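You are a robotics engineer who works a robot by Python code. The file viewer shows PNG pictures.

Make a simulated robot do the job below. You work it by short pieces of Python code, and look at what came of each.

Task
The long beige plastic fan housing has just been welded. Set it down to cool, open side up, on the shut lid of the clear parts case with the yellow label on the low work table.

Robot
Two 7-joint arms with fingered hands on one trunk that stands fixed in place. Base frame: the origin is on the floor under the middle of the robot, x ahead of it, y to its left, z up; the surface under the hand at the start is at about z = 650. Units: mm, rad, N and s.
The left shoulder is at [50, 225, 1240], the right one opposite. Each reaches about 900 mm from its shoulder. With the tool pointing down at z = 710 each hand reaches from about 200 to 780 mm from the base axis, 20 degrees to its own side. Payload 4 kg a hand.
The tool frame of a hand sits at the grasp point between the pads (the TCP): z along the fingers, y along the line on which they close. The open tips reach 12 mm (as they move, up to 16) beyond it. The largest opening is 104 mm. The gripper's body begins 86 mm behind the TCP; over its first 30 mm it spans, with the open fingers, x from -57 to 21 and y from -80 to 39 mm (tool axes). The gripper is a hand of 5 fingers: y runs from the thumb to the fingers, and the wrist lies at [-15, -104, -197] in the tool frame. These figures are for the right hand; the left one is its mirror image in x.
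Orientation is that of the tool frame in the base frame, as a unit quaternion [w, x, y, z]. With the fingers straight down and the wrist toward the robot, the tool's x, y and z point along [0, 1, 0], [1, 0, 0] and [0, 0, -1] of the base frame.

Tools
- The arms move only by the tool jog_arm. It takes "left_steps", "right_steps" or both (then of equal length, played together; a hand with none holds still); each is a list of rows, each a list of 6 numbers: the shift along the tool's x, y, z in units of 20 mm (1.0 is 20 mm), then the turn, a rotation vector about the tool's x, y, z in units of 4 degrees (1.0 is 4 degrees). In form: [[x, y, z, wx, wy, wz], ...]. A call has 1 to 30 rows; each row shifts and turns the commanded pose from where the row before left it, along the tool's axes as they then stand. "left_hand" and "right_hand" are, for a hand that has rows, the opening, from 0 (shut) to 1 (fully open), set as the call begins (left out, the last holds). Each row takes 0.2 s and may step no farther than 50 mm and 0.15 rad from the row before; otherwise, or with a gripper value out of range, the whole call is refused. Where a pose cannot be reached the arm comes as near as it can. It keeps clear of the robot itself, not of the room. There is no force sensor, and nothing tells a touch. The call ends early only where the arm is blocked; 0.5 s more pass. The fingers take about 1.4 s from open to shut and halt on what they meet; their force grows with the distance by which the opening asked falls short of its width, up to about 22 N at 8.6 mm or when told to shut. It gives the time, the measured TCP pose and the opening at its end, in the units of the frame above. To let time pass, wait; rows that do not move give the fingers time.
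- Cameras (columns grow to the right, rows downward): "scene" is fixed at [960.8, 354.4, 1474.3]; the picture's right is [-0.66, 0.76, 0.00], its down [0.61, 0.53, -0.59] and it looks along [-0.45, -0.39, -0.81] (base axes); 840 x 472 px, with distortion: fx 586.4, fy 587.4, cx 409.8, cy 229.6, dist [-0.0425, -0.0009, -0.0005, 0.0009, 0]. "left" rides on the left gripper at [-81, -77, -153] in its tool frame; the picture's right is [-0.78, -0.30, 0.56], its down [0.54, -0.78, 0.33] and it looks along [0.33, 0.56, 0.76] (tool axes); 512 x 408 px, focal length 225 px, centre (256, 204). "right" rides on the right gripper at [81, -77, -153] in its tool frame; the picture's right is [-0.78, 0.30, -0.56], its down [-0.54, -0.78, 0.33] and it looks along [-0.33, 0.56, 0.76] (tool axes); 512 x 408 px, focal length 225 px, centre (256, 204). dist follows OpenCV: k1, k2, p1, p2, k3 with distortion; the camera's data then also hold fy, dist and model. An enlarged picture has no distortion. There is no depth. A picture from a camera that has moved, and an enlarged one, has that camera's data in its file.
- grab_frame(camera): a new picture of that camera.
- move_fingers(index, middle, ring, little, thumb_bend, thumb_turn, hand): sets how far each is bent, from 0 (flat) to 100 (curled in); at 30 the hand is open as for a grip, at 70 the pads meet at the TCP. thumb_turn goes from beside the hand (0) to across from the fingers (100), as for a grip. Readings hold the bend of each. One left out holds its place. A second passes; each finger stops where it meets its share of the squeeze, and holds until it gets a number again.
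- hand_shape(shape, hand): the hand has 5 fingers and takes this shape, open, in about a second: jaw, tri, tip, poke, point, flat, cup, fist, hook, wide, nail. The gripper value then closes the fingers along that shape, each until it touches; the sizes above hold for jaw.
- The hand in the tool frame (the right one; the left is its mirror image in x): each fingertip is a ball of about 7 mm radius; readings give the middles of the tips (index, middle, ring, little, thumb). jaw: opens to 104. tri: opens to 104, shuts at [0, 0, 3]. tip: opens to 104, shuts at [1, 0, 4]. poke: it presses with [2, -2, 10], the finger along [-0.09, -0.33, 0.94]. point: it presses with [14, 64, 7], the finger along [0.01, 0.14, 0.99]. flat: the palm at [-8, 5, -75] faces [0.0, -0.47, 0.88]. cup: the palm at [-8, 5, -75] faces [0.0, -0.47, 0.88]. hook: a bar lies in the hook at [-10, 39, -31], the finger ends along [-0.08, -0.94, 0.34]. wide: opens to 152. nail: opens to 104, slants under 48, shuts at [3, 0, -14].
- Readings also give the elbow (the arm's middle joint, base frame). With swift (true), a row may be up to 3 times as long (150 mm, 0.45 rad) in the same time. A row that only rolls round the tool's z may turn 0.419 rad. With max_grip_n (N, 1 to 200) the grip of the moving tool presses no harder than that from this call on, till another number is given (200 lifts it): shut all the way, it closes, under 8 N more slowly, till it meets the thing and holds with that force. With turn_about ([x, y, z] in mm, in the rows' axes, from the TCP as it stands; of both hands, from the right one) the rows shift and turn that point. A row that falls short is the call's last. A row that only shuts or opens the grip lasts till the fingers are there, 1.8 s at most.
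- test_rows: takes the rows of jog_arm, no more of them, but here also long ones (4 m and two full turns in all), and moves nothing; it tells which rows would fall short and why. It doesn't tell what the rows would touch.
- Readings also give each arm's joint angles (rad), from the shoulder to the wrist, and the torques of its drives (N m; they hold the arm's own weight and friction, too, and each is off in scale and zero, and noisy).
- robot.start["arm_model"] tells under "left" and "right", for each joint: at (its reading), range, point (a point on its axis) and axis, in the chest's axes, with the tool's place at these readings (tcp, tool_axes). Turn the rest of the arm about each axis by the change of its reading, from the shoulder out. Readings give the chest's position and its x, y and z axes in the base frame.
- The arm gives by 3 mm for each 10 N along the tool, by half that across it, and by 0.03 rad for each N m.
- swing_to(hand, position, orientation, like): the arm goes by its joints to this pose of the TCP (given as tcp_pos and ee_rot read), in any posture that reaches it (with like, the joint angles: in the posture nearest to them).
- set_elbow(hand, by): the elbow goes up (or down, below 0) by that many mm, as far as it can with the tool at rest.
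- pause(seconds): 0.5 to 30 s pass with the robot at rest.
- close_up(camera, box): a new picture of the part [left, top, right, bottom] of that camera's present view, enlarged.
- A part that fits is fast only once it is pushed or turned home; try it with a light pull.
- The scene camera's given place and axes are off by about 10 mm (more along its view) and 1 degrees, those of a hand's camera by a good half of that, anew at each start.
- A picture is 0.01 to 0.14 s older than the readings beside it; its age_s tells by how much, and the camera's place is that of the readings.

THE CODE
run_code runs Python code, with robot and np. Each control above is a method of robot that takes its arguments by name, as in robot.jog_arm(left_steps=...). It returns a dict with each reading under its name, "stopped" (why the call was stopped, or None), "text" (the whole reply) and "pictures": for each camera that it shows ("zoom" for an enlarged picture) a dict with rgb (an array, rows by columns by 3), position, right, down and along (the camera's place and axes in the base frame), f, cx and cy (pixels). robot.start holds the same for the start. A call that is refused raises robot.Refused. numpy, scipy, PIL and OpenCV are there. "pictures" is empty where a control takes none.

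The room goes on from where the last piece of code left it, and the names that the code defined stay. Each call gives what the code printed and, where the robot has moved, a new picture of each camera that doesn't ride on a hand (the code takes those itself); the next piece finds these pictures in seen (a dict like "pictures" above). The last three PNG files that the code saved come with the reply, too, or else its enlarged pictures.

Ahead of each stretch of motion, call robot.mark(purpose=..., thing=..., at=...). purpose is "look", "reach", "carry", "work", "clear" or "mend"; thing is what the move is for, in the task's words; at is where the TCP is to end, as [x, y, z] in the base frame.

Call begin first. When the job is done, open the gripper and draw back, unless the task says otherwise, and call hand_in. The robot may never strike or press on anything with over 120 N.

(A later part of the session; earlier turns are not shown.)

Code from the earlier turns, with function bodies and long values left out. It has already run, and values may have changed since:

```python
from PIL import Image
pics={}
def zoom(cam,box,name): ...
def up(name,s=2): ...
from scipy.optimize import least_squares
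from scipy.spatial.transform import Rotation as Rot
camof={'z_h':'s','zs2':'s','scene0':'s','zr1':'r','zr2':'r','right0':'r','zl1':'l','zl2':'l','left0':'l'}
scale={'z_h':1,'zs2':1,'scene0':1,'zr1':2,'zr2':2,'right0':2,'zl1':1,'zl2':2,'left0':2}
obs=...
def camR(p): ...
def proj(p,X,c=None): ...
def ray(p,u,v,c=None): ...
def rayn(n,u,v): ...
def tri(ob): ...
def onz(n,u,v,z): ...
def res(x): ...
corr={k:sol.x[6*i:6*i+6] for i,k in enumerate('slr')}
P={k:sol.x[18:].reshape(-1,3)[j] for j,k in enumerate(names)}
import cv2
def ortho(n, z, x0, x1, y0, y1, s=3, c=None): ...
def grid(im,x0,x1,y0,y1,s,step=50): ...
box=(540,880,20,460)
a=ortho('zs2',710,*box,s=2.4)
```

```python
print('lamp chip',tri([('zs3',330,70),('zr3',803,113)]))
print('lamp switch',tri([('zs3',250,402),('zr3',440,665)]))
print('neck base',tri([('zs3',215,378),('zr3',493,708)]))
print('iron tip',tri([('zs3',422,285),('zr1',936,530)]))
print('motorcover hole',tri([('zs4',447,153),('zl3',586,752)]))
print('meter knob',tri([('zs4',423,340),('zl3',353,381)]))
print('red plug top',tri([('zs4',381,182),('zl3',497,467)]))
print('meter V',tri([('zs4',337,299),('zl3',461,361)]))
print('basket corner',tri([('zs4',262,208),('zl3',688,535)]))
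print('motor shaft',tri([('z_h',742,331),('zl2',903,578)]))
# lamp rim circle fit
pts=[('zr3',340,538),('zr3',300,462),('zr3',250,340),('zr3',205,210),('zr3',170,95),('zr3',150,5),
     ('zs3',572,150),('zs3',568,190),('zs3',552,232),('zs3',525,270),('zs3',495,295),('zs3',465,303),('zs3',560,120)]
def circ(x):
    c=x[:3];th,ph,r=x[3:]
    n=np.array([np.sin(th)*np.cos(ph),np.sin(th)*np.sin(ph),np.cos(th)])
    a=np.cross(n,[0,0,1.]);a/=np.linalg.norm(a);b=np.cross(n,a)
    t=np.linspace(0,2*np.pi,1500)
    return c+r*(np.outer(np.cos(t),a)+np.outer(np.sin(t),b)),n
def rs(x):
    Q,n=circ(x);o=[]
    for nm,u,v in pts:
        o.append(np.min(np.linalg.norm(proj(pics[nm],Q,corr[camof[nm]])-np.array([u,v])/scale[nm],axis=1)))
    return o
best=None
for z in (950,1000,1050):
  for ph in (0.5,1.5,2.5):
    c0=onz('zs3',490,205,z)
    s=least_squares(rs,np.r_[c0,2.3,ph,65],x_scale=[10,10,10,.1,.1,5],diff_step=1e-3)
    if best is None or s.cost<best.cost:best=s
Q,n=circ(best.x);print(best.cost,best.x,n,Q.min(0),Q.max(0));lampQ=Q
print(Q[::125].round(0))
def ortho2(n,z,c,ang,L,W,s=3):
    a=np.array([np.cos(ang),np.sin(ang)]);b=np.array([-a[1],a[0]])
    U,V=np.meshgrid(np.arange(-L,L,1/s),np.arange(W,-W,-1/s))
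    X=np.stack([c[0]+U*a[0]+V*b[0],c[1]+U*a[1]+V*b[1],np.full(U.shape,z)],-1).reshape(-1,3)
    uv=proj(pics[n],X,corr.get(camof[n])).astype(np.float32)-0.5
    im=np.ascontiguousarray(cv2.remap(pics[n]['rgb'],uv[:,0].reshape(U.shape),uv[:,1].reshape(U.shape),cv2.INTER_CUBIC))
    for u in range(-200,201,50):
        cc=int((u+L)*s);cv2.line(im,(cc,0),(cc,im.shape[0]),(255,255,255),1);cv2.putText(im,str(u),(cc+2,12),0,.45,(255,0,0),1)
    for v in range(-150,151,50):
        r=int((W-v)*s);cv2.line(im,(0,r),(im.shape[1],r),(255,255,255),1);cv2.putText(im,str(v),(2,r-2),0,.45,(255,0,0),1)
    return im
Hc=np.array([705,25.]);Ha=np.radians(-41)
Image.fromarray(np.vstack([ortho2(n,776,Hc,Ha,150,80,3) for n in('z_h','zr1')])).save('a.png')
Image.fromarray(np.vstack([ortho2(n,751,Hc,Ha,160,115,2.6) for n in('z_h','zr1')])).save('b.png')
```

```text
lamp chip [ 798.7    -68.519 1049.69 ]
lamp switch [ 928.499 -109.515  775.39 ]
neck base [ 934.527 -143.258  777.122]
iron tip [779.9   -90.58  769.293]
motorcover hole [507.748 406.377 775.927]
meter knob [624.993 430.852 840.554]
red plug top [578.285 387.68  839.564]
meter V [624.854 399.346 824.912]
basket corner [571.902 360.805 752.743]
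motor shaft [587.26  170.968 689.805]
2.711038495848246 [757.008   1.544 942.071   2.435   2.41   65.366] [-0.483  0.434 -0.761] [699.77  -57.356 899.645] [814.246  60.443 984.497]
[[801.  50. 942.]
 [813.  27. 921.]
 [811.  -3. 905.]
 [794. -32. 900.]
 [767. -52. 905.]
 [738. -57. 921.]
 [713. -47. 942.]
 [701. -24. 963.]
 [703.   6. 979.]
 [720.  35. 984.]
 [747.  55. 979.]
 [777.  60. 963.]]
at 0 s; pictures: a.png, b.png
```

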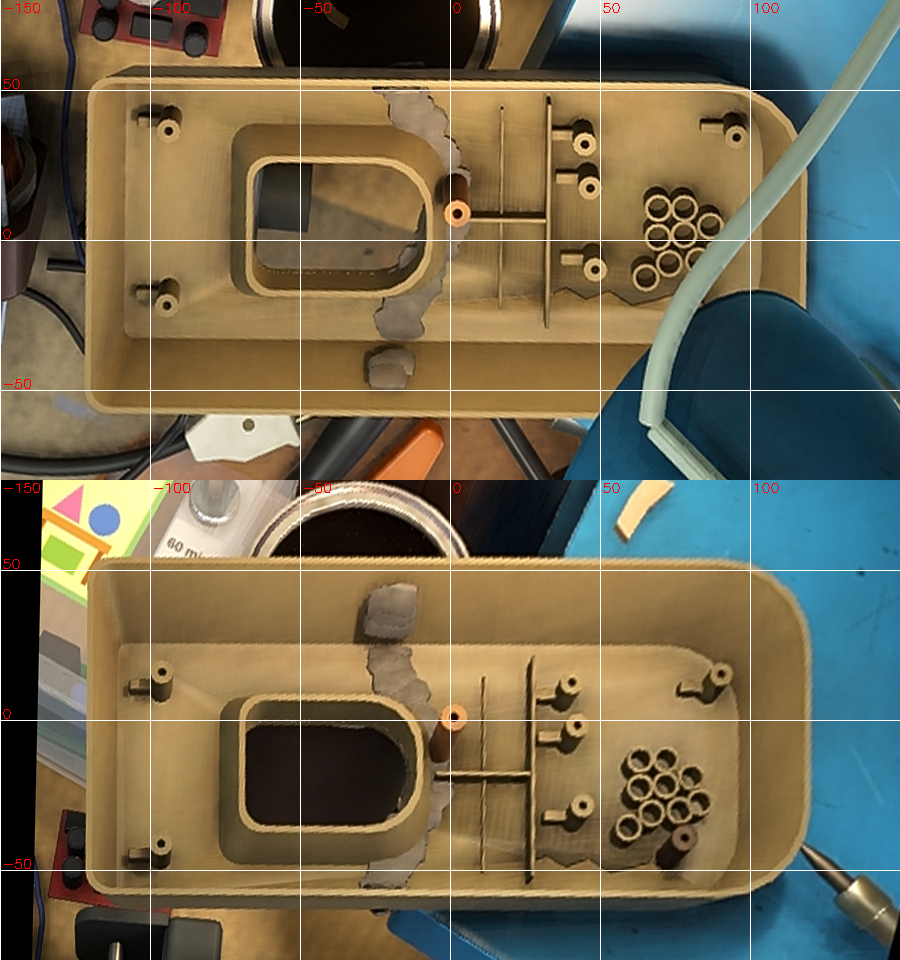

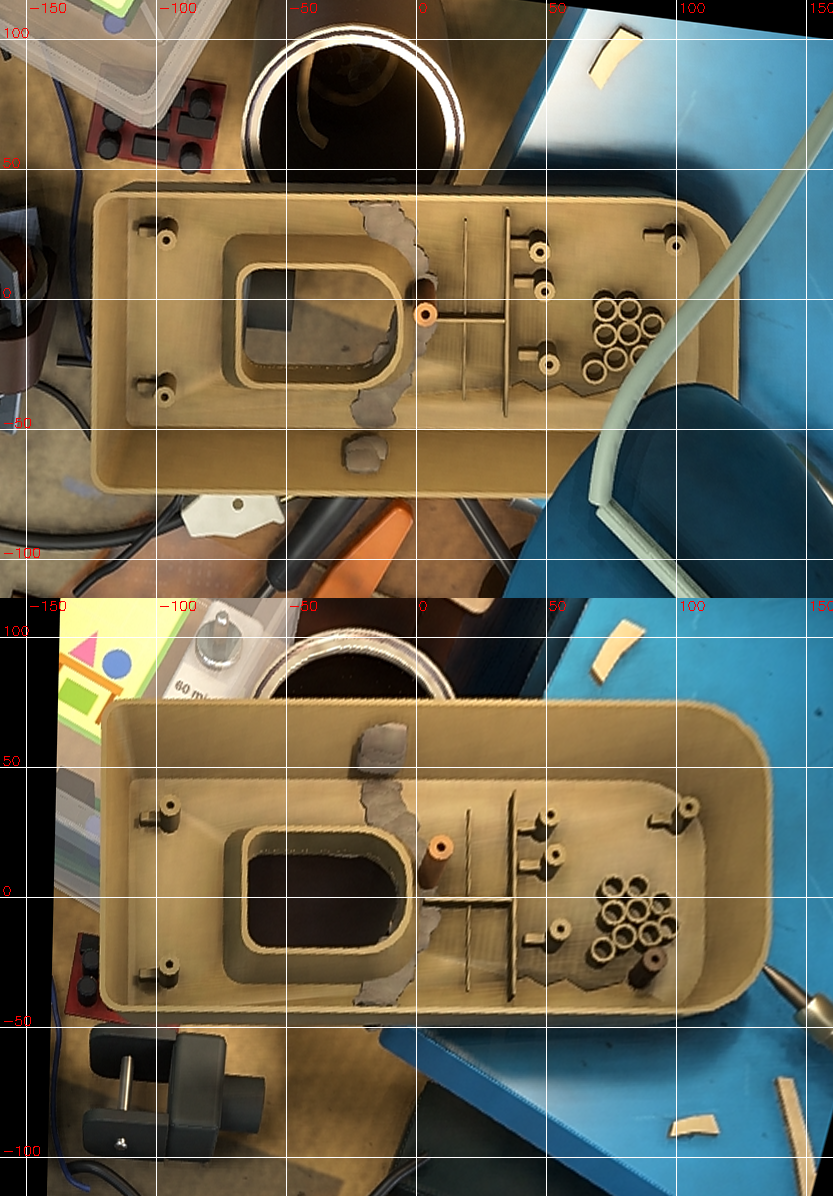

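```python
def Rq(q): return Rot.from_quat([q[1],q[2],q[3],q[0]]).as_matrix()
st=robot.start
def tips(r,h): return np.array(r[h+'_tcp_pos'])+np.array(r[h+'_fingertips'])@Rq(r[h+'_ee_rot']).T
def draw(n,X,col=(255,0,0),rad=3,im=None):
    s=scale[n]
    if im is None:
        im=np.array(Image.fromarray(pics[n]['rgb']).resize((pics[n]['rgb'].shape[1]*s,pics[n]['rgb'].shape[0]*s),Image.LANCZOS))
    for u,v in proj(pics[n],X,corr.get(camof[n]))*s:
        if abs(u)<5000 and abs(v)<5000: cv2.circle(im,(int(u),int(v)),rad,col,-1)
    return im
zoom('scene',[560,0,840,330],'zs5');camof['zs5']='s';scale['zs5']=2
im=draw('zs5',tips(st,'left'))
im=draw('zs5',pics['left0']['position'],(0,255,0),im=im)
Image.fromarray(im[:,350:1400]).save('a.png')
Lc=np.array([696,260.5]);La=np.radians(-70.8)
Image.fromarray(np.hstack([ortho2(n,753,Lc+np.array([-.329,.944])*120,La,90,130,2.6) for n in('zs4','zl3')])).save('b.png')
Image.fromarray(np.hstack([ortho2(n,822,Lc+np.array([-.329,.944])*120,La,90,130,2.6) for n in('zs4','zl3')])).save('c.png')
```

```text
zs5 {'f': 820.8, 'cx': 214.9, 'cy': 330.3} (475, 840, 3)
at 0 s; pictures: a.png, b.png, c.png
```

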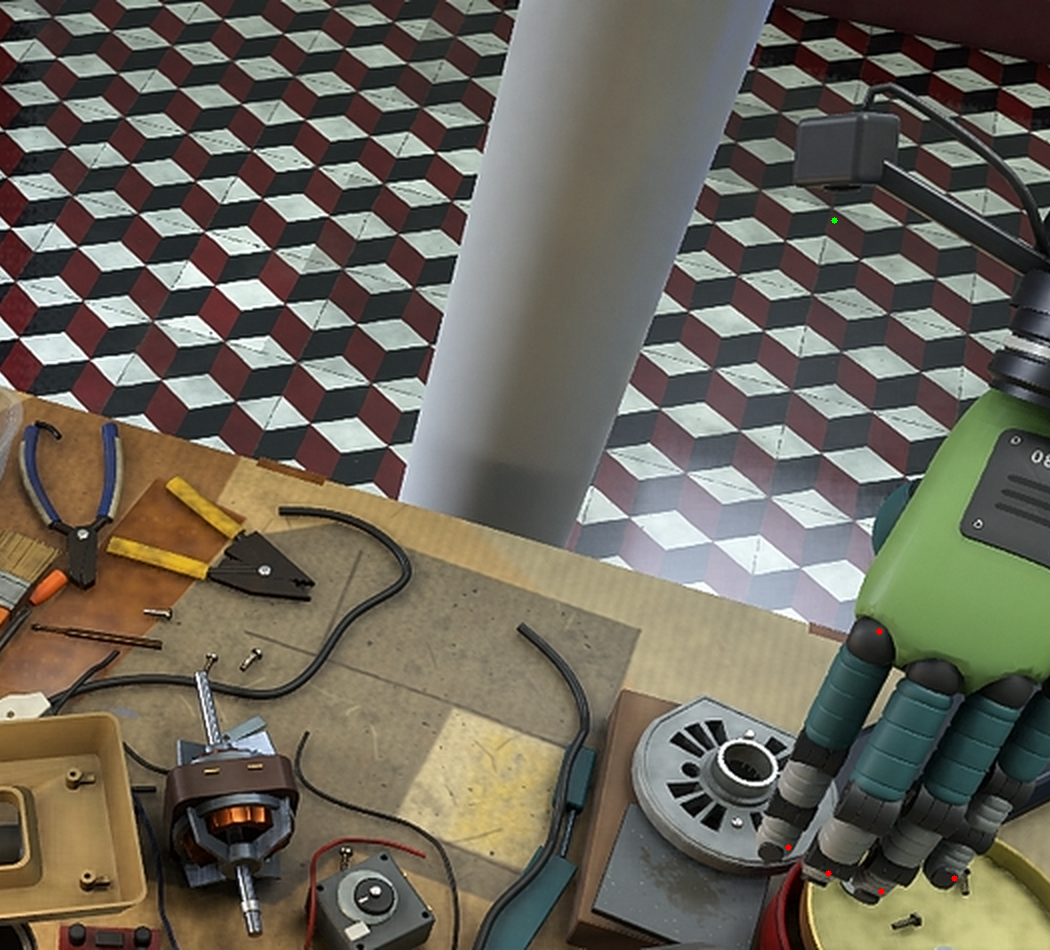

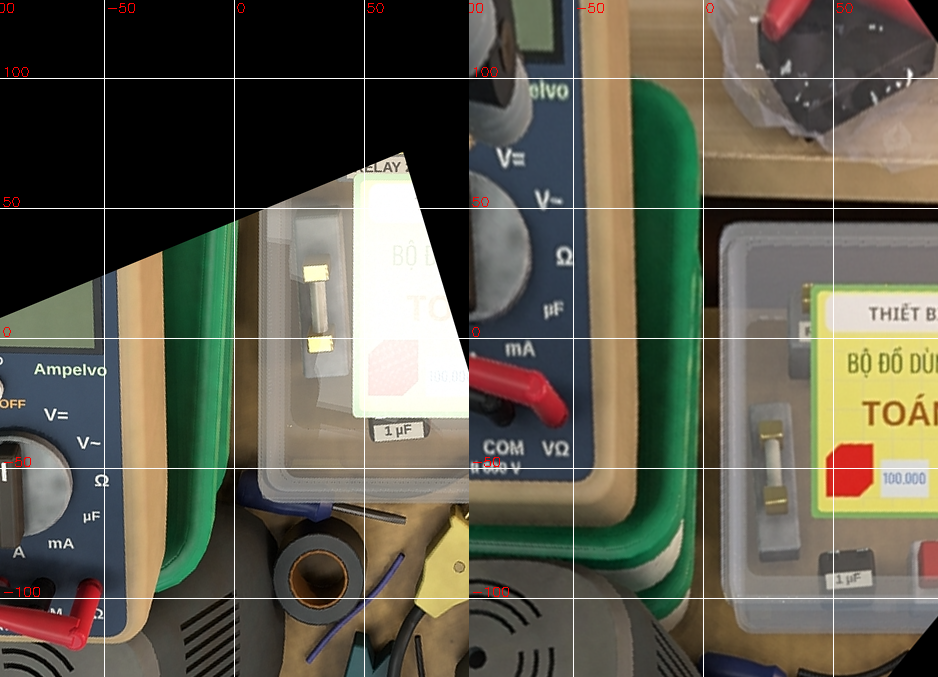

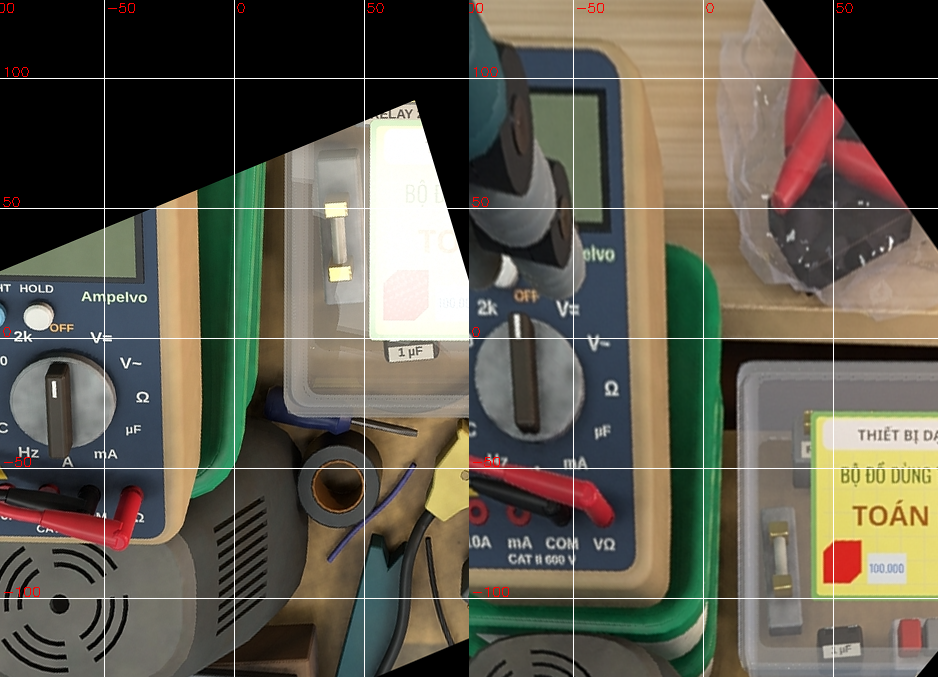

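```python
def zoomn(cam,box,name,s=1):
    zoom(cam,box,name);camof[name]=cam[0];scale[name]=s
zoomn('scene',[630,240,770,330],'zs6')
zoomn('scene',[235,5,375,95],'zs7')
def drawball(n,X,rad=7,im=None,col=(255,0,0)):
    s=scale[n];p=pics[n]
    if im is None:
        im=np.array(Image.fromarray(p['rgb']).resize((p['rgb'].shape[1]*s,p['rgb'].shape[0]*s),Image.LANCZOS))
    for x in np.atleast_2d(X):
        d=(x-p['position'])@p['along']
        u,v=proj(p,x,corr.get(camof[n]))[0]*s
        cv2.circle(im,(int(u),int(v)),int(rad*p['f']*s/d),col,1)
    return im
Image.fromarray(np.vstack([drawball('zs6',tips(st,'left')),drawball('zs7',tips(st,'right'))])).save('a.png')
zoomn('left',[170,150,350,360],'zl4',2)
Image.fromarray(drawball('zl4',tips(st,'left'))).save('b.png')
zoomn('right',[190,140,370,350],'zr4',2)
Image.fromarray(drawball('zr4',tips(st,'right'))).save('c.png')
```

```text
zs6 {'f': 3037.3, 'cx': -1101.6, 'cy': -54.4} (475, 840, 3)
zs7 {'f': 3028.9, 'cx': 966.6, 'cy': 1169.9} (475, 840, 3)
zl4 {'f': 437.5, 'cx': 248.2, 'cy': 104.9} (408, 512, 3)
zr4 {'f': 437.5, 'cx': 209.4, 'cy': 124.3} (408, 512, 3)
at 0 s; pictures: b.png, zr4.png, c.png
```

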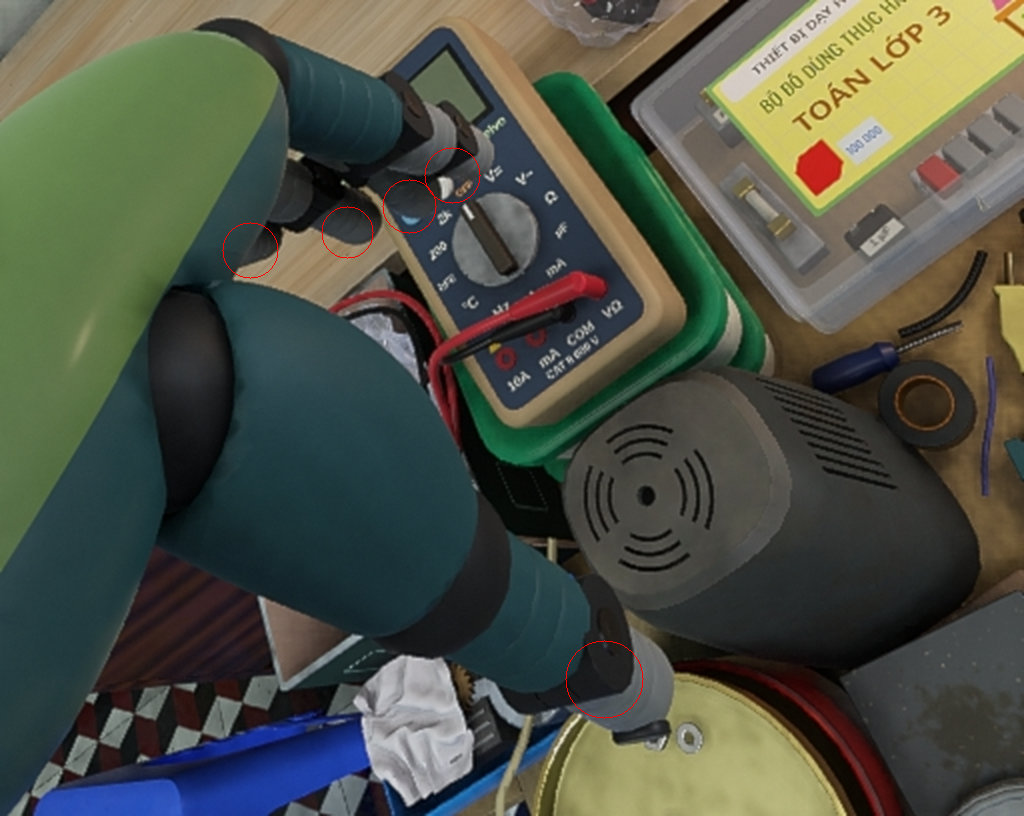

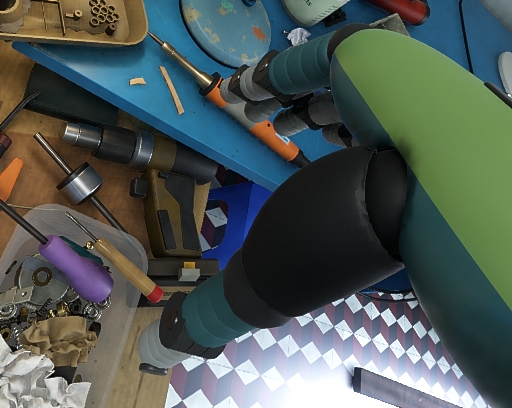

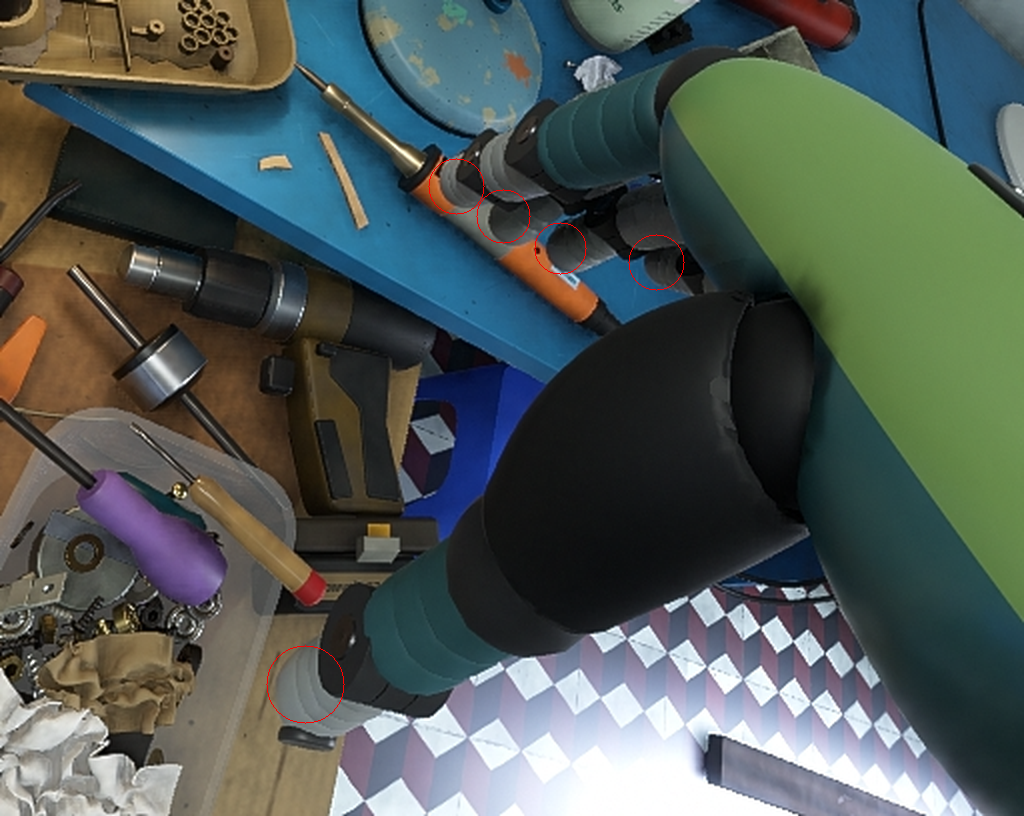

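View /workdir/runs/start0/a.png

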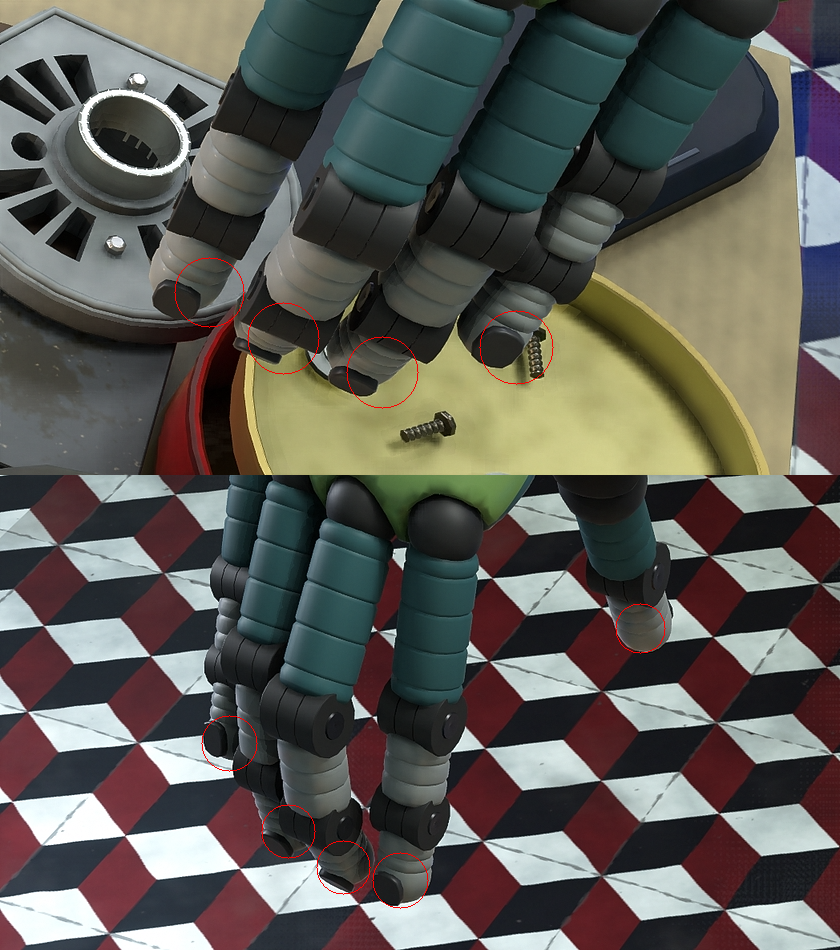

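```python
TL=tips(st,'left');TR=tips(st,'right')
known=[('zs6',TL[0],182,285),('zs6',TL[1],262,331),('zs6',TL[2],358,366),('zs6',TL[3],490,337),
('zs7',TR[0],402,403),('zs7',TR[1],346,391),('zs7',TR[4],642,151),
('zl4',TL[0],472,155),('zl4',TL[1],419,193),('zl4',TL[2],352,217),('zl4',TL[4],640,700),
('zr4',TR[0],465,184),('zr4',TR[1],512,219),('zr4',TR[2],572,247),('zr4',TR[3],667,266),('zr4',TR[4],312,698)]
obs['mhole']=[('zs4',447,153),('zl3',586,752)]
obs['mV']=[('zs4',337,299),('zl3',461,361)]
obs['lchip']=[('zs3',330,70),('zr3',803,113)]
obs['lsw']=[('zs3',250,402),('zr3',440,665)]
names=list(obs)
sig={'s':[8,8,10,.012,.012,.012],'l':[5,5,5,.008,.008,.008],'r':[5,5,5,.008,.008,.008]}
def res2(x):
    o=list(res(x));cs={k:x[6*i:6*i+6] for i,k in enumerate('slr')}
    for n,X,u,v in known:
        p=pics[n];d=(X-p['position'])@p['along']
        o+=list((proj(p,X,cs[camof[n]])[0]-np.array([u,v])/scale[n])*d/p['f']/1.3)
    return np.array(o)
X0=np.array([tri(obs[k]) for k in names]);Pold=dict(P)
sol=least_squares(res2,np.r_[corr['s'],corr['l'],corr['r'],X0.ravel()],loss='soft_l1',x_scale='jac')
corr={k:sol.x[6*i:6*i+6] for i,k in enumerate('slr')};print(corr)
P={k:sol.x[18:].reshape(-1,3)[j] for j,k in enumerate(names)}
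for j,k in enumerate(names):
    print(k,P[k].round(1),(P[k]-X0[j]).round(1),[ (proj(pics[n],P[k],corr[camof[n]])[0]-np.array([u,v])/scale[n]).round(1).tolist() for n,u,v in obs[k]])
print(res2(sol.x)[-2*len(known):].reshape(-1,2)*1.3)
```

```text
{'s': array([-3.874,  7.389,  1.894,  0.013,  0.008,  0.011]), 'l': array([ 2.94 ,  7.928,  1.579, -0.005,  0.005, -0.002]), 'r': array([-2.017,  0.061, -2.264, -0.011, -0.001, -0.001])}
orange [711.3  28.7 765.9] [ 0.9  1.3 -4.7] [[-0.3, -0.0], [-0.3, -0.0]]
bossA [611.6  65.2 756.4] [-0.1  1.4 -4.7] [[-0.2, 0.0], [-0.2, -0.0]]
bossB [651.4 110.5 755.9] [ 0.3  2.1 -5.3] [[0.7, 1.1], [-0.1, 0.0], [0.7, -0.5]]
b1 [756.2  13.2 756.5] [ 1.6  1.  -4.6] [[0.8, 0.2], [1.6, 0.1]]
b2 [748.1   1.1 756.9] [ 1.4  1.  -4.7] [[0.4, 0.1], [0.6, 0.1]]
b3 [731.8 -21.4 756.3] [ 1.4  0.9 -4.7] [[0.5, 0.1], [0.7, 0.1]]
b4 [798.  -18.4 756.7] [ 2.1  0.8 -4.7] [[0.6, 0.2], [1.1, 0.1]]
chip1 [812.9  42.2 746.7] [ 1.9  1.4 -5.2] [[0.2, 0.2], [0.3, -0.2], [0.3, 0.1]]
chip2 [839.2  45.9 746.7] [ 2.2  1.3 -5.4] [[0.3, -0.0], [0.4, 0.4], [-0.4, -0.2]]
labDesk [675.6 172.9 703.5] [ 0.2  2.7 -6. ] [[0.6, 0.5], [0.8, -0.5]]
labRed [623.2 322.5 704.9] [-0.8  4.5 -5.5] [[0.3, 0.1], [0.5, -0.3]]
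labHoc [769.9 206.5 703.6] [ 1.2  3.1 -6.7] [[-0.7, -0.2], [-0.3, 0.3], [-0.5, -0.1]]
labThiet [717.8 355.7 703.5] [ 1.3  5.3 -8.6] [[0.3, 0.9], [0.4, -0.5]]
circle [702.  198.8 704.3] [ 0.5  2.9 -6.4] [[0.1, 0.0], [-0.1, -0.3], [-0.1, 0.2]]
pinktip [704.9 215.2 704.2] [ 0.7  3.  -6.8] [[-2.7, -0.2], [-0.6, 0.3], [-0.9, -0.0]]
timer [757.7 191.7 692.7] [ 1.2  2.8 -6.7] [[0.3, -0.0], [0.4, 0.0]]
bench [841.2 116.1 718.2] [ 2.2  2.  -6.2] [[0.3, 0.5], [0.3, -0.5], [-0.2, -0.0]]
plughole [558.7 255.2 661.8] [-1.4  3.8 -6.8] [[-0.6, -0.3], [-0.8, 0.5]]
wiretip [623.9 200.7 649.9] [-0.3  2.8 -7.4] [[-0.6, -0.7], [-1.7, 0.6], [-0.8, -0.1]]
pliers [420.2 -96.9 650.7] [-0.8 -0.6 -7. ] [[-0.5, -0.0], [-1.0, 0.0]]
screw [432.1 -13.6 651.6] [-1.7  0.8 -6.9] [[0.3, 0.0], [0.6, -0.1]]
mhole [506.  411.7 773. ] [-1.7  5.3 -3. ] [[-0.3, -0.0], [-0.4, 0.3]]
mV [623.7 404.6 821.8] [-1.1  5.2 -3.1] [[0.0, 0.0], [0.0, -0.0]]
lchip [ 799.5  -65.3 1046.9] [ 0.8  3.2 -2.8] [[-1.4, -1.3], [-13.6, -0.2]]
lsw [ 932.3 -109.4  770.9] [ 3.8  0.1 -4.5] [[0.4, 0.3], [0.9, 0.1]]
[[ 1.235 -0.193]
 [-0.096 -0.14 ]
 [ 0.118 -0.439]
 [ 0.091  0.552]
 [-0.092 -0.578]
 [-0.217 -0.964]
 [-0.405 -0.512]
 [-1.097  1.328]
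 [ 1.079 -0.113]
 [ 2.079  0.417]
 [-1.454 -5.496]
 [-0.01   0.854]
 [-0.088 -0.204]
 [-1.014  0.704]
 [-0.564 -0.306]
 [ 0.618 -1.925]]
at 0 s; pictures: none, as the robot has not moved
```

```python
del obs['lchip']; names=list(obs); known=[k for k in known if not (k[0]=='zl4' and k[2]==640)]
X0=np.array([tri(obs[k]) for k in names])
sol=least_squares(res2,np.r_[corr['s'],corr['l'],corr['r'],X0.ravel()],loss='soft_l1',x_scale='jac')
corr={k:sol.x[6*i:6*i+6] for i,k in enumerate('slr')};print(corr)
P={k:sol.x[18:].reshape(-1,3)[j] for j,k in enumerate(names)}
for k in ['bossA','bossB','b4','chip1','labDesk','labRed','labHoc','labThiet','bench','screw']:print(k,P[k].round(1))
print(tri([('z_h',641,297),('zr1',84,150),('zl1',345,317)]),tri([('z_h',612,127),('zr1',100,497)]))
s=least_squares(rs,best.x,x_scale=[10,10,10,.1,.1,5],diff_step=1e-3);lampQ,n=circ(s.x);print(s.cost,s.x,n)
Hc=np.array([704.,24.]);Ha=np.radians(-41)
Image.fromarray(np.vstack([ortho2(n,771.5,Hc,Ha,150,80,3) for n in('z_h','zr1')])).save('a.png')
```

```text
{'s': array([-3.037, 11.867, -2.938,  0.008,  0.014,  0.014]), 'l': array([0.988, 3.686, 2.009, 0.002, 0.001, 0.005]), 'r': array([-2.26 , -1.669, -2.387, -0.004, -0.003,  0.002])}
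bossA [611.1  66.  758.6]
bossB [650.6 111.3 758.6]
b4 [797.  -16.4 758.6]
chip1 [811.8  44.1 749.2]
labDesk [674.7 173.5 706.7]
labRed [622.1 322.  707.8]
labHoc [768.4 207.6 707.4]
labThiet [715.4 355.5 708.8]
bench [839.9 117.9 721.4]
screw [432.7 -13.1 656.8]
[647.911 144.879 774.811] [577.192  64.727 774.351]
1.4604713713078301 [757.249   4.277 939.547   2.424   2.425  65.527] [-0.496  0.432 -0.753]
at 0 s; pictures: a.png
```

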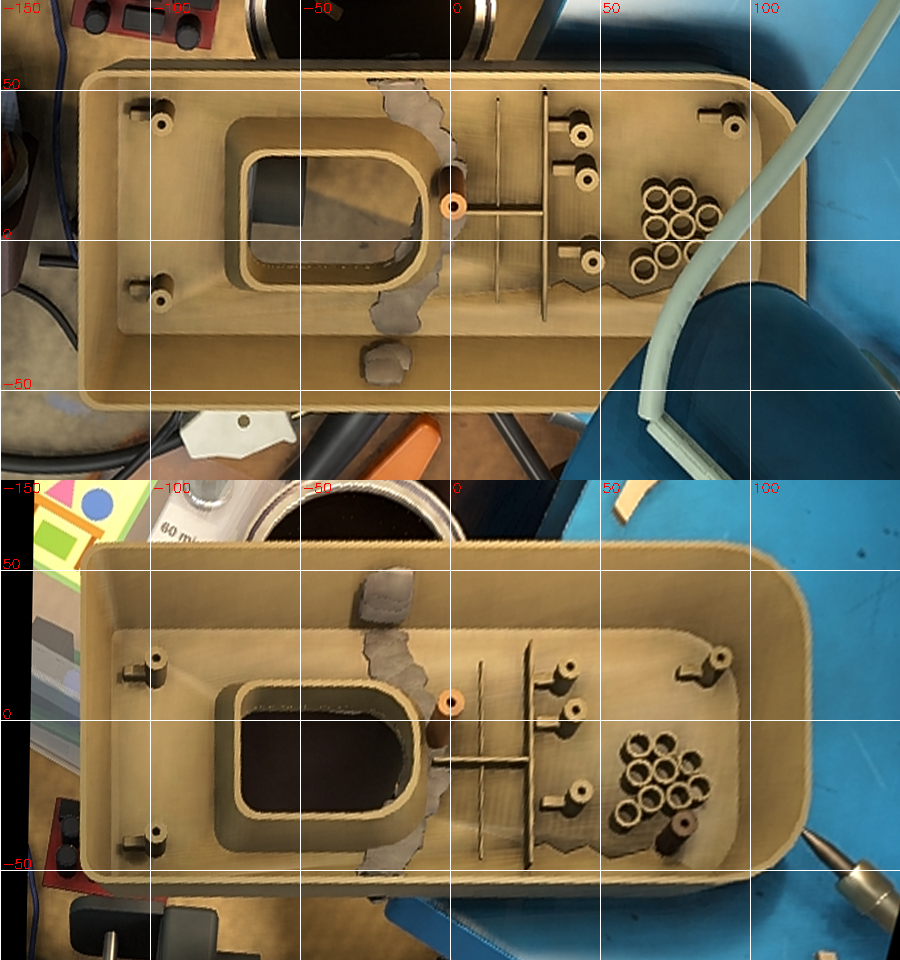

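```python
from scipy.spatial.transform import Slerp
def uv(ang): return np.array([np.cos(ang),np.sin(ang),0]),np.array([-np.sin(ang),np.cos(ang),0])
def Rgrip(ang,th):
    u,v=uv(ang);z=np.array([0,0,-1.])*np.cos(th)+u*np.sin(th)
    return np.column_stack([np.cross(v,z),v,z])
def rows_from(p0,R0,poses):
    rows=[]
    for p,R in poses:
        d=R0.T@(p-p0);w=Rot.from_matrix(R0.T@R).as_rotvec()
        rows.append([float(a) for a in np.r_[d/20,np.degrees(w)/4]]);p0,R0=p,R
    return rows
def ease(n): t=np.arange(1,n+1)/n; return 0.5-0.5*np.cos(np.pi*t)
def bez(pts,t):
    pts=[np.array(p,float) for p in pts]
    while len(pts)>1: pts=[a*(1-t)+b*t for a,b in zip(pts,pts[1:])]
    return pts[0]
def path(pts,R0,R1,n):
    sl=Slerp([0,1],Rot.from_matrix([R0,R1]))
    return [(bez(pts,t),sl(min(t,1)).as_matrix()) for t in ease(n)]
TH=np.radians(12)
Hc3=np.array([703.2,25.6,0]);U,V=uv(Ha)
Rg=Rgrip(Ha,TH)
pg=Hc3-48*U+[0,0,765]
pre=pg-32*U+[0,0,48]
cp=np.array(st['left_tcp_pos']);cR=Rq(st['left_ee_rot'])
reach=path([cp,pre-60*U+[0,0,70],pre],cR,Rg,14)
Lc3=np.array([695.2,264.6,0]);U2,V2=uv(La);Rp=Rgrip(La,TH);pp=Lc3-45*U2+[0,0,724]
poses=reach+[(pg,Rg),(pg+[0,0,25],Rg),(pp+[0,0,66],Rp),(pp,Rp),(pp+[-30,-10,120],Rp)]
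r=robot.test_rows(left_steps=rows_from(cp,cR,poses));print(r['text'])
camT=np.array([-81,-77,-153.]);camback=-np.array([.33,.56,.76])*13
for p,R in poses[8:]:
    print(p.round(0),[np.linalg.norm(lampQ-(p+R@q),axis=1).min().round(0) for q in (camT,camT+camback,np.array([-24,30,-100.]),np.array([15,-104,-197.]))])
```

```text
every row is in reach
left fingertips at the last pose, as now bent (base frame): [[707.0, 309.0, 842.0], [702.0, 325.0, 838.0], [697.0, 342.0, 838.0], [688.0, 359.0, 854.0], [594.0, 277.0, 842.0]]
[613. 116. 853.] [np.float64(124.0), np.float64(131.0), np.float64(122.0), np.float64(225.0)]
[624. 100. 840.] [np.float64(105.0), np.float64(111.0), np.float64(112.0), np.float64(206.0)]
[632.  89. 828.] [np.float64(90.0), np.float64(97.0), np.float64(107.0), np.float64(192.0)]
[638.  82. 820.] [np.float64(81.0), np.float64(87.0), np.float64(106.0), np.float64(182.0)]
[642.  79. 815.] [np.float64(75.0), np.float64(81.0), np.float64(106.0), np.float64(177.0)]
[643.  78. 813.] [np.float64(73.0), np.float64(79.0), np.float64(106.0), np.float64(175.0)]
[667.  57. 765.] [np.float64(57.0), np.float64(57.0), np.float64(125.0), np.float64(146.0)]
[667.  57. 790.] [np.float64(50.0), np.float64(55.0), np.float64(103.0), np.float64(146.0)]
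[680. 307. 790.] [np.float64(219.0), np.float64(217.0), np.float64(268.0), np.float64(324.0)]
[680. 307. 724.] [np.float64(235.0), np.float64(231.0), np.float64(292.0), np.float64(330.0)]
[650. 297. 844.] [np.float64(228.0), np.float64(230.0), np.float64(257.0), np.float64(337.0)]
at 0 s; pictures: scene
```

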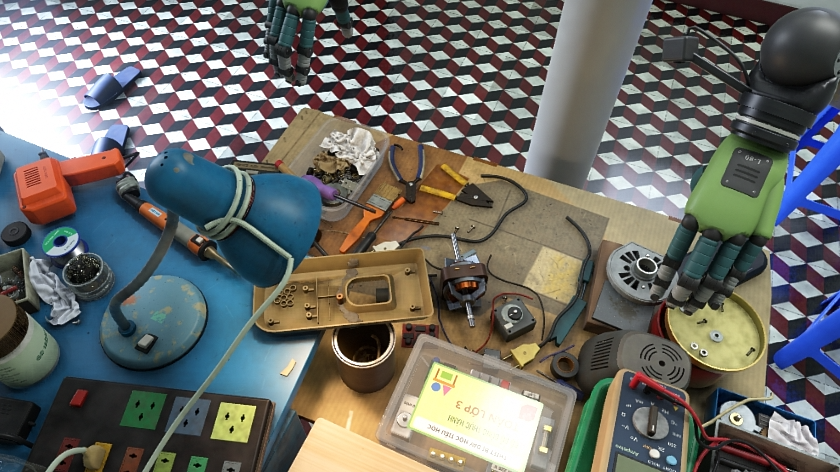

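```python
def show(r,h='left'):
    print('stopped',r['stopped'],'clock',r['clock'])
    for k in ['tcp_pos','ee_rot','opening','bend','fingertips','joint angles','joint torques','elbow']:print(k,r[h+'_'+k])
    print('tips base',tips(r,h).round(1).tolist())
def go(poses,**kw):
    global cp,cR,last
    r=robot.jog_arm(left_steps=rows_from(cp,cR,poses),**kw)
    cp,cR=poses[-1];last=r;show(r)
    print('err',(np.array(r['left_tcp_pos'])-cp).round(1),np.degrees(Rot.from_matrix(Rq(r['left_ee_rot'])@cR.T).as_rotvec()).round(2))
    return r
robot.mark(purpose='reach',thing='long beige plastic fan housing',at=[float(a) for a in pg])
r=robot.hand_shape(shape='wide',hand='left');show(r)
r=go(reach)
rpre=r
p=robot.grab_frame(camera='left')['pictures']['left'];pics['left1']=p;camof['left1']='l';scale['left1']=2;up('left1')
```

```text
stopped None clock 0.9
tcp_pos [503.4, 352.7, 962.2]
ee_rot [0.001, 0.631, 0.776, 0.0]
opening 150.4
bend [15.0, 17.0, 17.0, 3.0, 0.0, 100.0]
fingertips [[-5.7, 81.5, -13.4], [11.5, 81.8, -11.3], [27.4, 78.9, -13.4], [45.1, 75.0, -33.5], [0.4, -83.4, -14.4]]
joint angles [0.267, 0.817, -0.129, 2.087, 0.571, -1.553, 0.621]
joint torques [10.81, 8.44, 5.93, 3.56, -0.48, 0.85, 0.05]
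elbow [131.2, 477.3, 1008.8]
tips base [[584.3, 363.8, 975.7], [581.1, 380.7, 973.6], [575.0, 395.6, 975.7], [567.6, 412.2, 995.7], [421.6, 336.1, 976.5]]
stopped None clock 4.2
tcp_pos [641.7, 78.0, 812.3]
ee_rot [0.097, 0.348, 0.932, -0.037]
opening 151.7
bend [14.0, 16.0, 13.0, 0.0, 0.0, 100.0]
fingertips [[-6.4, 82.8, -14.2], [10.9, 82.7, -13.2], [28.1, 83.4, -18.0], [45.0, 77.0, -36.7], [-0.5, -84.1, -16.3]]
joint angles [0.6, 0.023, -0.653, 1.281, -0.255, -1.499, 1.513]
joint torques [17.12, -2.84, 2.66, 6.46, -0.74, 0.36, -0.02]
elbow [261.5, 224.1, 957.5]
tips base [[698.5, 138.4, 827.4], [685.8, 149.2, 822.8], [672.8, 161.5, 824.0], [653.2, 170.0, 838.8], [584.4, 16.4, 828.5]]
err [-1.1 -0.1 -0.7] [-0.01  0.12  0.04]
at 4 s; pictures: scene, left1.png
```

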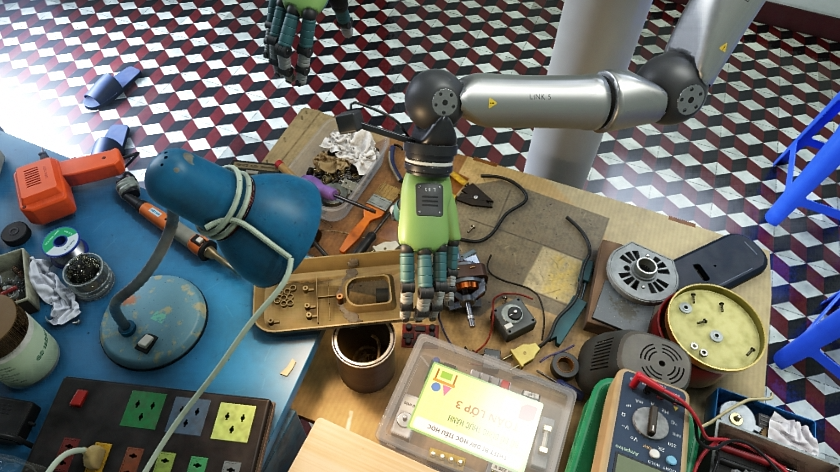

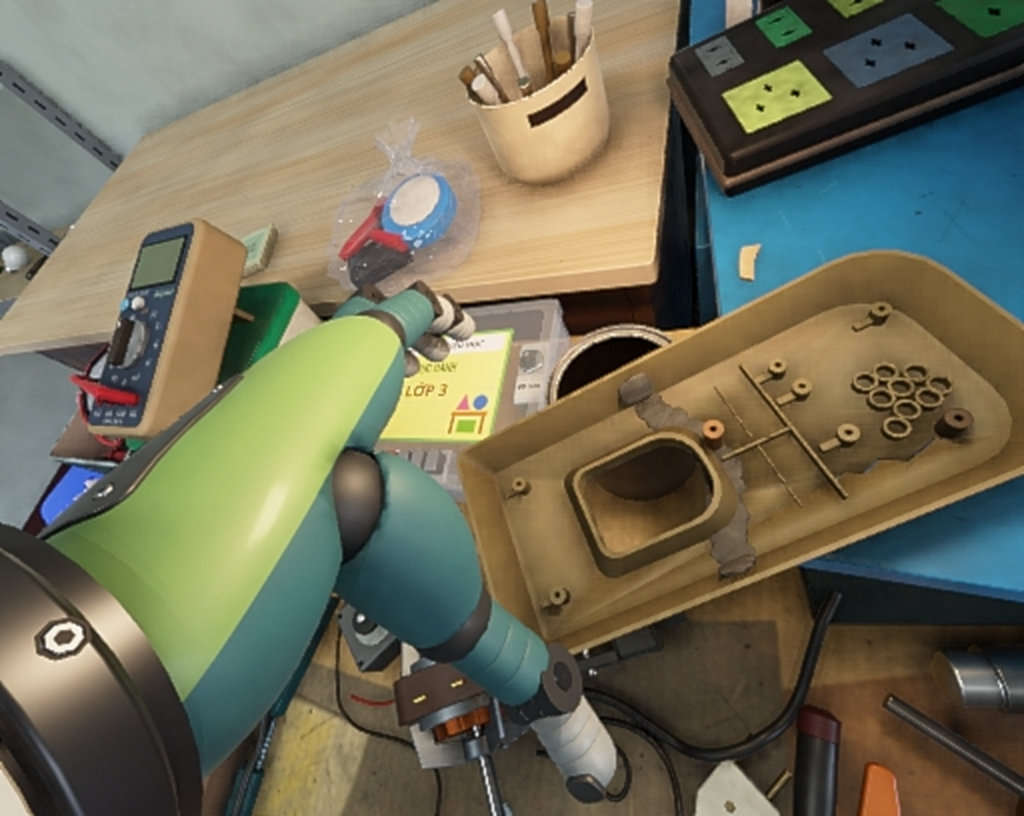

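```python
zoomn('left',[220,120,512,340],'zl5',2);up('zl5')
zoomn('left',[170,130,350,260],'zl6',2);up('zl6')
zoomn('scene',[340,230,480,340],'zs8',1)
Image.fromarray(drawball('zs8',tips(rpre,'left'))).save('zs8.png')
```

```text
zl5 {'f': 394.8, 'cx': 63.1, 'cy': 158.4} (408, 512, 3)
zl6 {'f': 640.5, 'cx': 244.6, 'cy': 229.6} (408, 512, 3)
zs8 {'f': 2527.2, 'cx': 419.2, 'cy': -1.9} (475, 840, 3)
at 4 s; pictures: zl5.png, zl6.png, zs8.png
```

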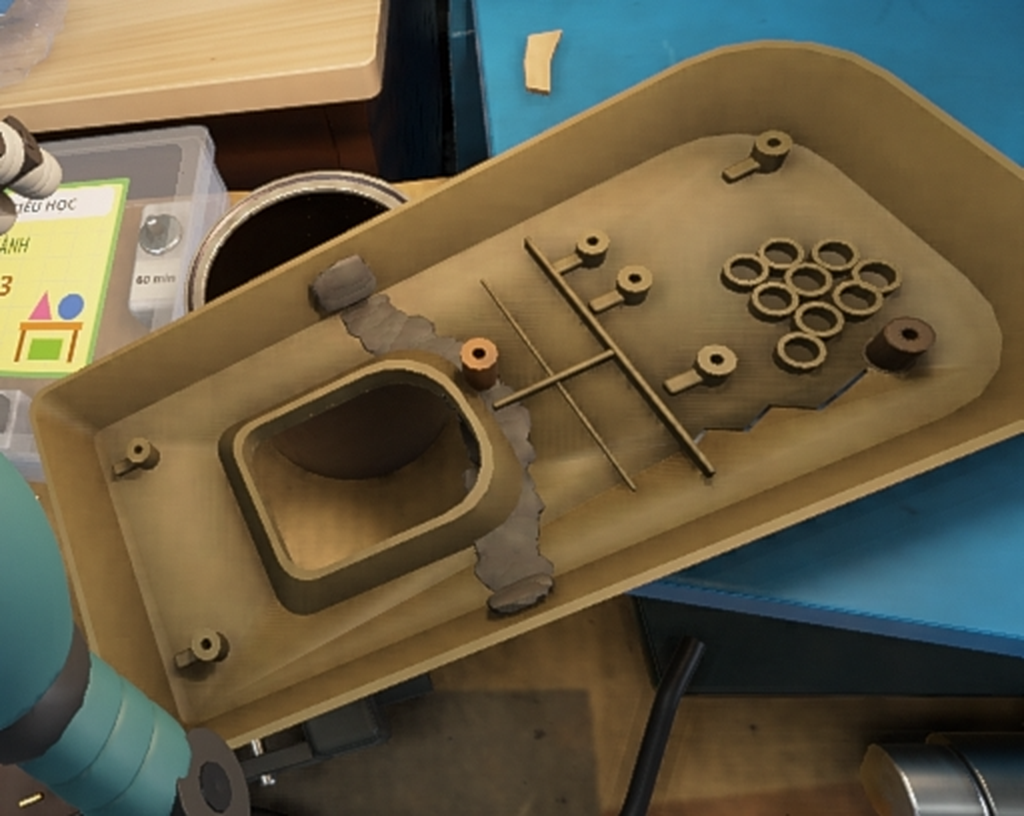

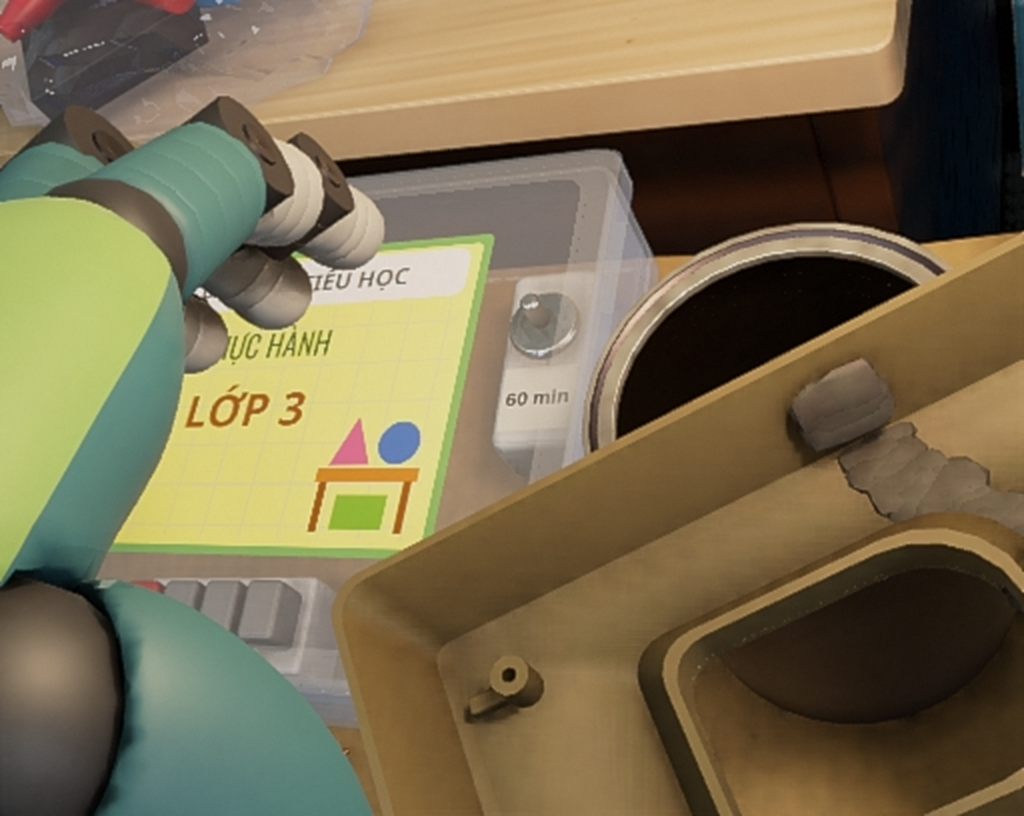

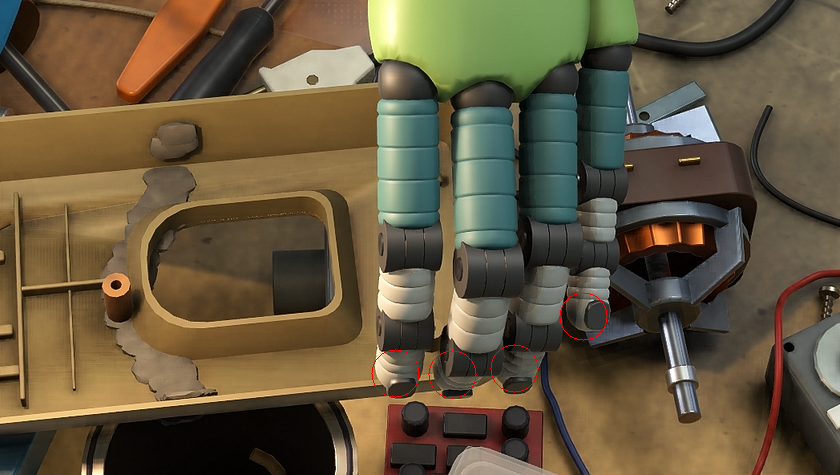

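```python
# corrections now in each camera's own axes
def pose_c(p,c):
    R=camR(p);C=np.array(p['position'],float)
    if c is not None:
        C=C+c[:3]@R;R=Rot.from_rotvec(c[3:6]).as_matrix()@R
    return C,R
_proj=proj;_ray=ray
def adj(p,c):
    C,R=pose_c(p,c);q=dict(p);q.update(position=C,right=R[0],down=R[1],along=R[2]);return q
def proj(p,X,c=None): return _proj(adj(p,c),X)
def ray(p,u,v,c=None): return _ray(adj(p,c),u,v)
X0=np.array([P[k] for k in names])
add={'orange':[('zl5',480,352)],'bossA':[('zl5',206,643)],'bossB':[('zl5',137,449),('zl6',509,675)],
'b1':[('zl5',592,241)],'b2':[('zl5',634,278)],'b3':[('zl5',716,359)],'b4':[('zl5',773,143)],
'chip1':[('zl5',549,94)],'chip2':[('zl5',526,35)],'labHoc':[('zl6',494,234)],'circle':[('zl6',399,442)],'pinktip':[('zl6',361,418)],'timer':[('zl6',530,301)]}
for k in add: obs[k]=obs[k]+add[k]
T1=tips(rpre,'left')
known+= [('zs8',T1[0],399,374),('zs8',T1[1],457,374),('zs8',T1[2],515,368),('zs8',T1[3],587,316),('zl6',T1[0],347,232),('zl6',T1[1],276,294)]
sig={'s':[8,8,12,.012,.012,.012],'l':[5,5,6,.008,.008,.008],'r':[5,5,6,.008,.008,.008]}
x=np.r_[np.zeros(18),X0.ravel()]
xs=np.r_[np.tile([1,1,1,.002,.002,.002],3),np.ones(X0.size)]
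sol=least_squares(res2,x,x_scale=xs)
sol=least_squares(res2,sol.x,loss='soft_l1',x_scale=xs,max_nfev=60)
corr={k:sol.x[6*i:6*i+6] for i,k in enumerate('slr')};print(corr,sol.cost,sol.status)
P={k:sol.x[18:].reshape(-1,3)[j] for j,k in enumerate(names)}
for j,k in enumerate(names):
    print(k,P[k].round(1),[ (proj(pics[n],P[k],corr[camof[n]])[0]-np.array([u,v])/scale[n]).round(1).tolist() for n,u,v in obs[k]])
print((res2(sol.x)[-2*len(known):].reshape(-1,2)*1.3).round(1).tolist())
print(tri([('z_h',641,297),('zr1',84,150),('zl1',345,317),('zl6',338,590)]))
```

```text
{'s': array([10.48 ,  4.603, -0.615, -0.003, -0.003,  0.018]), 'l': array([-7.023, -0.374,  5.068,  0.003, -0.008, -0.002]), 'r': array([-1.253,  2.054,  0.114,  0.006, -0.005,  0.005])} 40.8173276566127 2
orange [710.4  28.5 766.2] [[-0.9, -0.2], [-0.1, 0.2], [-0.7, 0.0]]
bossA [610.8  65.2 757.2] [[0.1, 0.0], [-0.1, -0.2], [0.3, 0.1]]
bossB [650.3 110.5 756.6] [[1.1, 1.1], [-0.5, 0.0], [1.3, -0.4], [0.7, 0.1], [-0.1, -0.4]]
b1 [755.3  13.5 757.2] [[0.5, 0.2], [1.5, -0.6], [0.1, 0.6]]
b2 [747.1   1.1 757.3] [[0.0, 0.0], [0.5, -0.0], [-0.2, 0.2]]
b3 [730.7 -21.4 756.5] [[0.4, 0.1], [0.5, 0.1], [-0.0, -0.1]]
b4 [796.9 -18.4 756.8] [[0.0, -0.1], [1.0, 0.2], [-0.4, 0.1]]
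chip1 [811.7  42.1 746.7] [[-0.4, 0.2], [0.1, 0.1], [0.5, -0.0], [-1.3, -0.0]]
chip2 [837.6  46.2 746.7] [[0.6, -0.3], [-0.4, 0.5], [-0.6, 0.3], [16.6, -1.6]]
labDesk [674.6 172.5 704.5] [[0.8, 0.6], [1.1, -0.6]]
labRed [622.4 321.4 706.2] [[0.3, 0.1], [0.5, -0.3]]
labHoc [768.5 206.2 704.6] [[-0.8, -0.2], [-0.7, 0.1], [-0.5, -0.1], [-0.0, 0.2]]
labThiet [715.8 354.  706. ] [[0.3, 0.7], [0.3, -0.4]]
circle [700.7 198.6 705.5] [[0.5, -0.1], [-0.2, -0.3], [-0.0, 0.2], [0.4, -0.2]]
pinktip [703.6 214.8 705.2] [[-2.4, -0.3], [-0.6, 0.5], [-0.8, 0.4], [-0.2, -0.5]]
timer [756.3 191.4 693.8] [[0.3, 0.0], [0.5, -0.0], [0.0, 0.1]]
bench [839.7 115.9 718.6] [[0.2, 0.4], [0.1, -0.4], [-0.4, -0.1]]
plughole [558.3 254.3 664. ] [[-0.3, -0.2], [-0.4, 0.2]]
wiretip [622.9 200.1 651.8] [[-0.1, -0.8], [-0.7, 0.4], [-0.2, 0.1]]
pliers [419.3 -96.9 653.1] [[-0.3, -0.0], [-0.5, 0.0]]
screw [431.1 -13.8 653.9] [[0.5, 0.0], [1.1, -0.1]]
mhole [506.1 410.2 774.2] [[-0.5, -0.0], [-0.6, 0.4]]
mV [623.2 403.5 822. ] [[-0.3, -0.1], [-0.5, 0.3]]
lsw [ 930.9 -109.1  770.4] [[0.3, 0.2], [0.5, 0.1]]
[[1.6, -0.3], [0.3, -0.2], [0.6, -0.5], [0.7, 0.3], [-0.6, -0.6], [-0.7, -0.9], [-0.6, -0.0], [-2.2, 1.5], [-0.1, 0.1], [0.8, 0.7], [-0.3, 0.6], [-0.4, -0.5], [-1.3, 0.4], [-0.9, -0.6], [0.2, -2.4], [-0.4, 0.0], [-0.6, 0.3], [0.5, 0.1], [-0.2, 0.1], [0.7, -0.5], [0.8, -0.3]]
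[648.34  144.18  772.772]
at 4 s; pictures: none, as the robot has not moved
```

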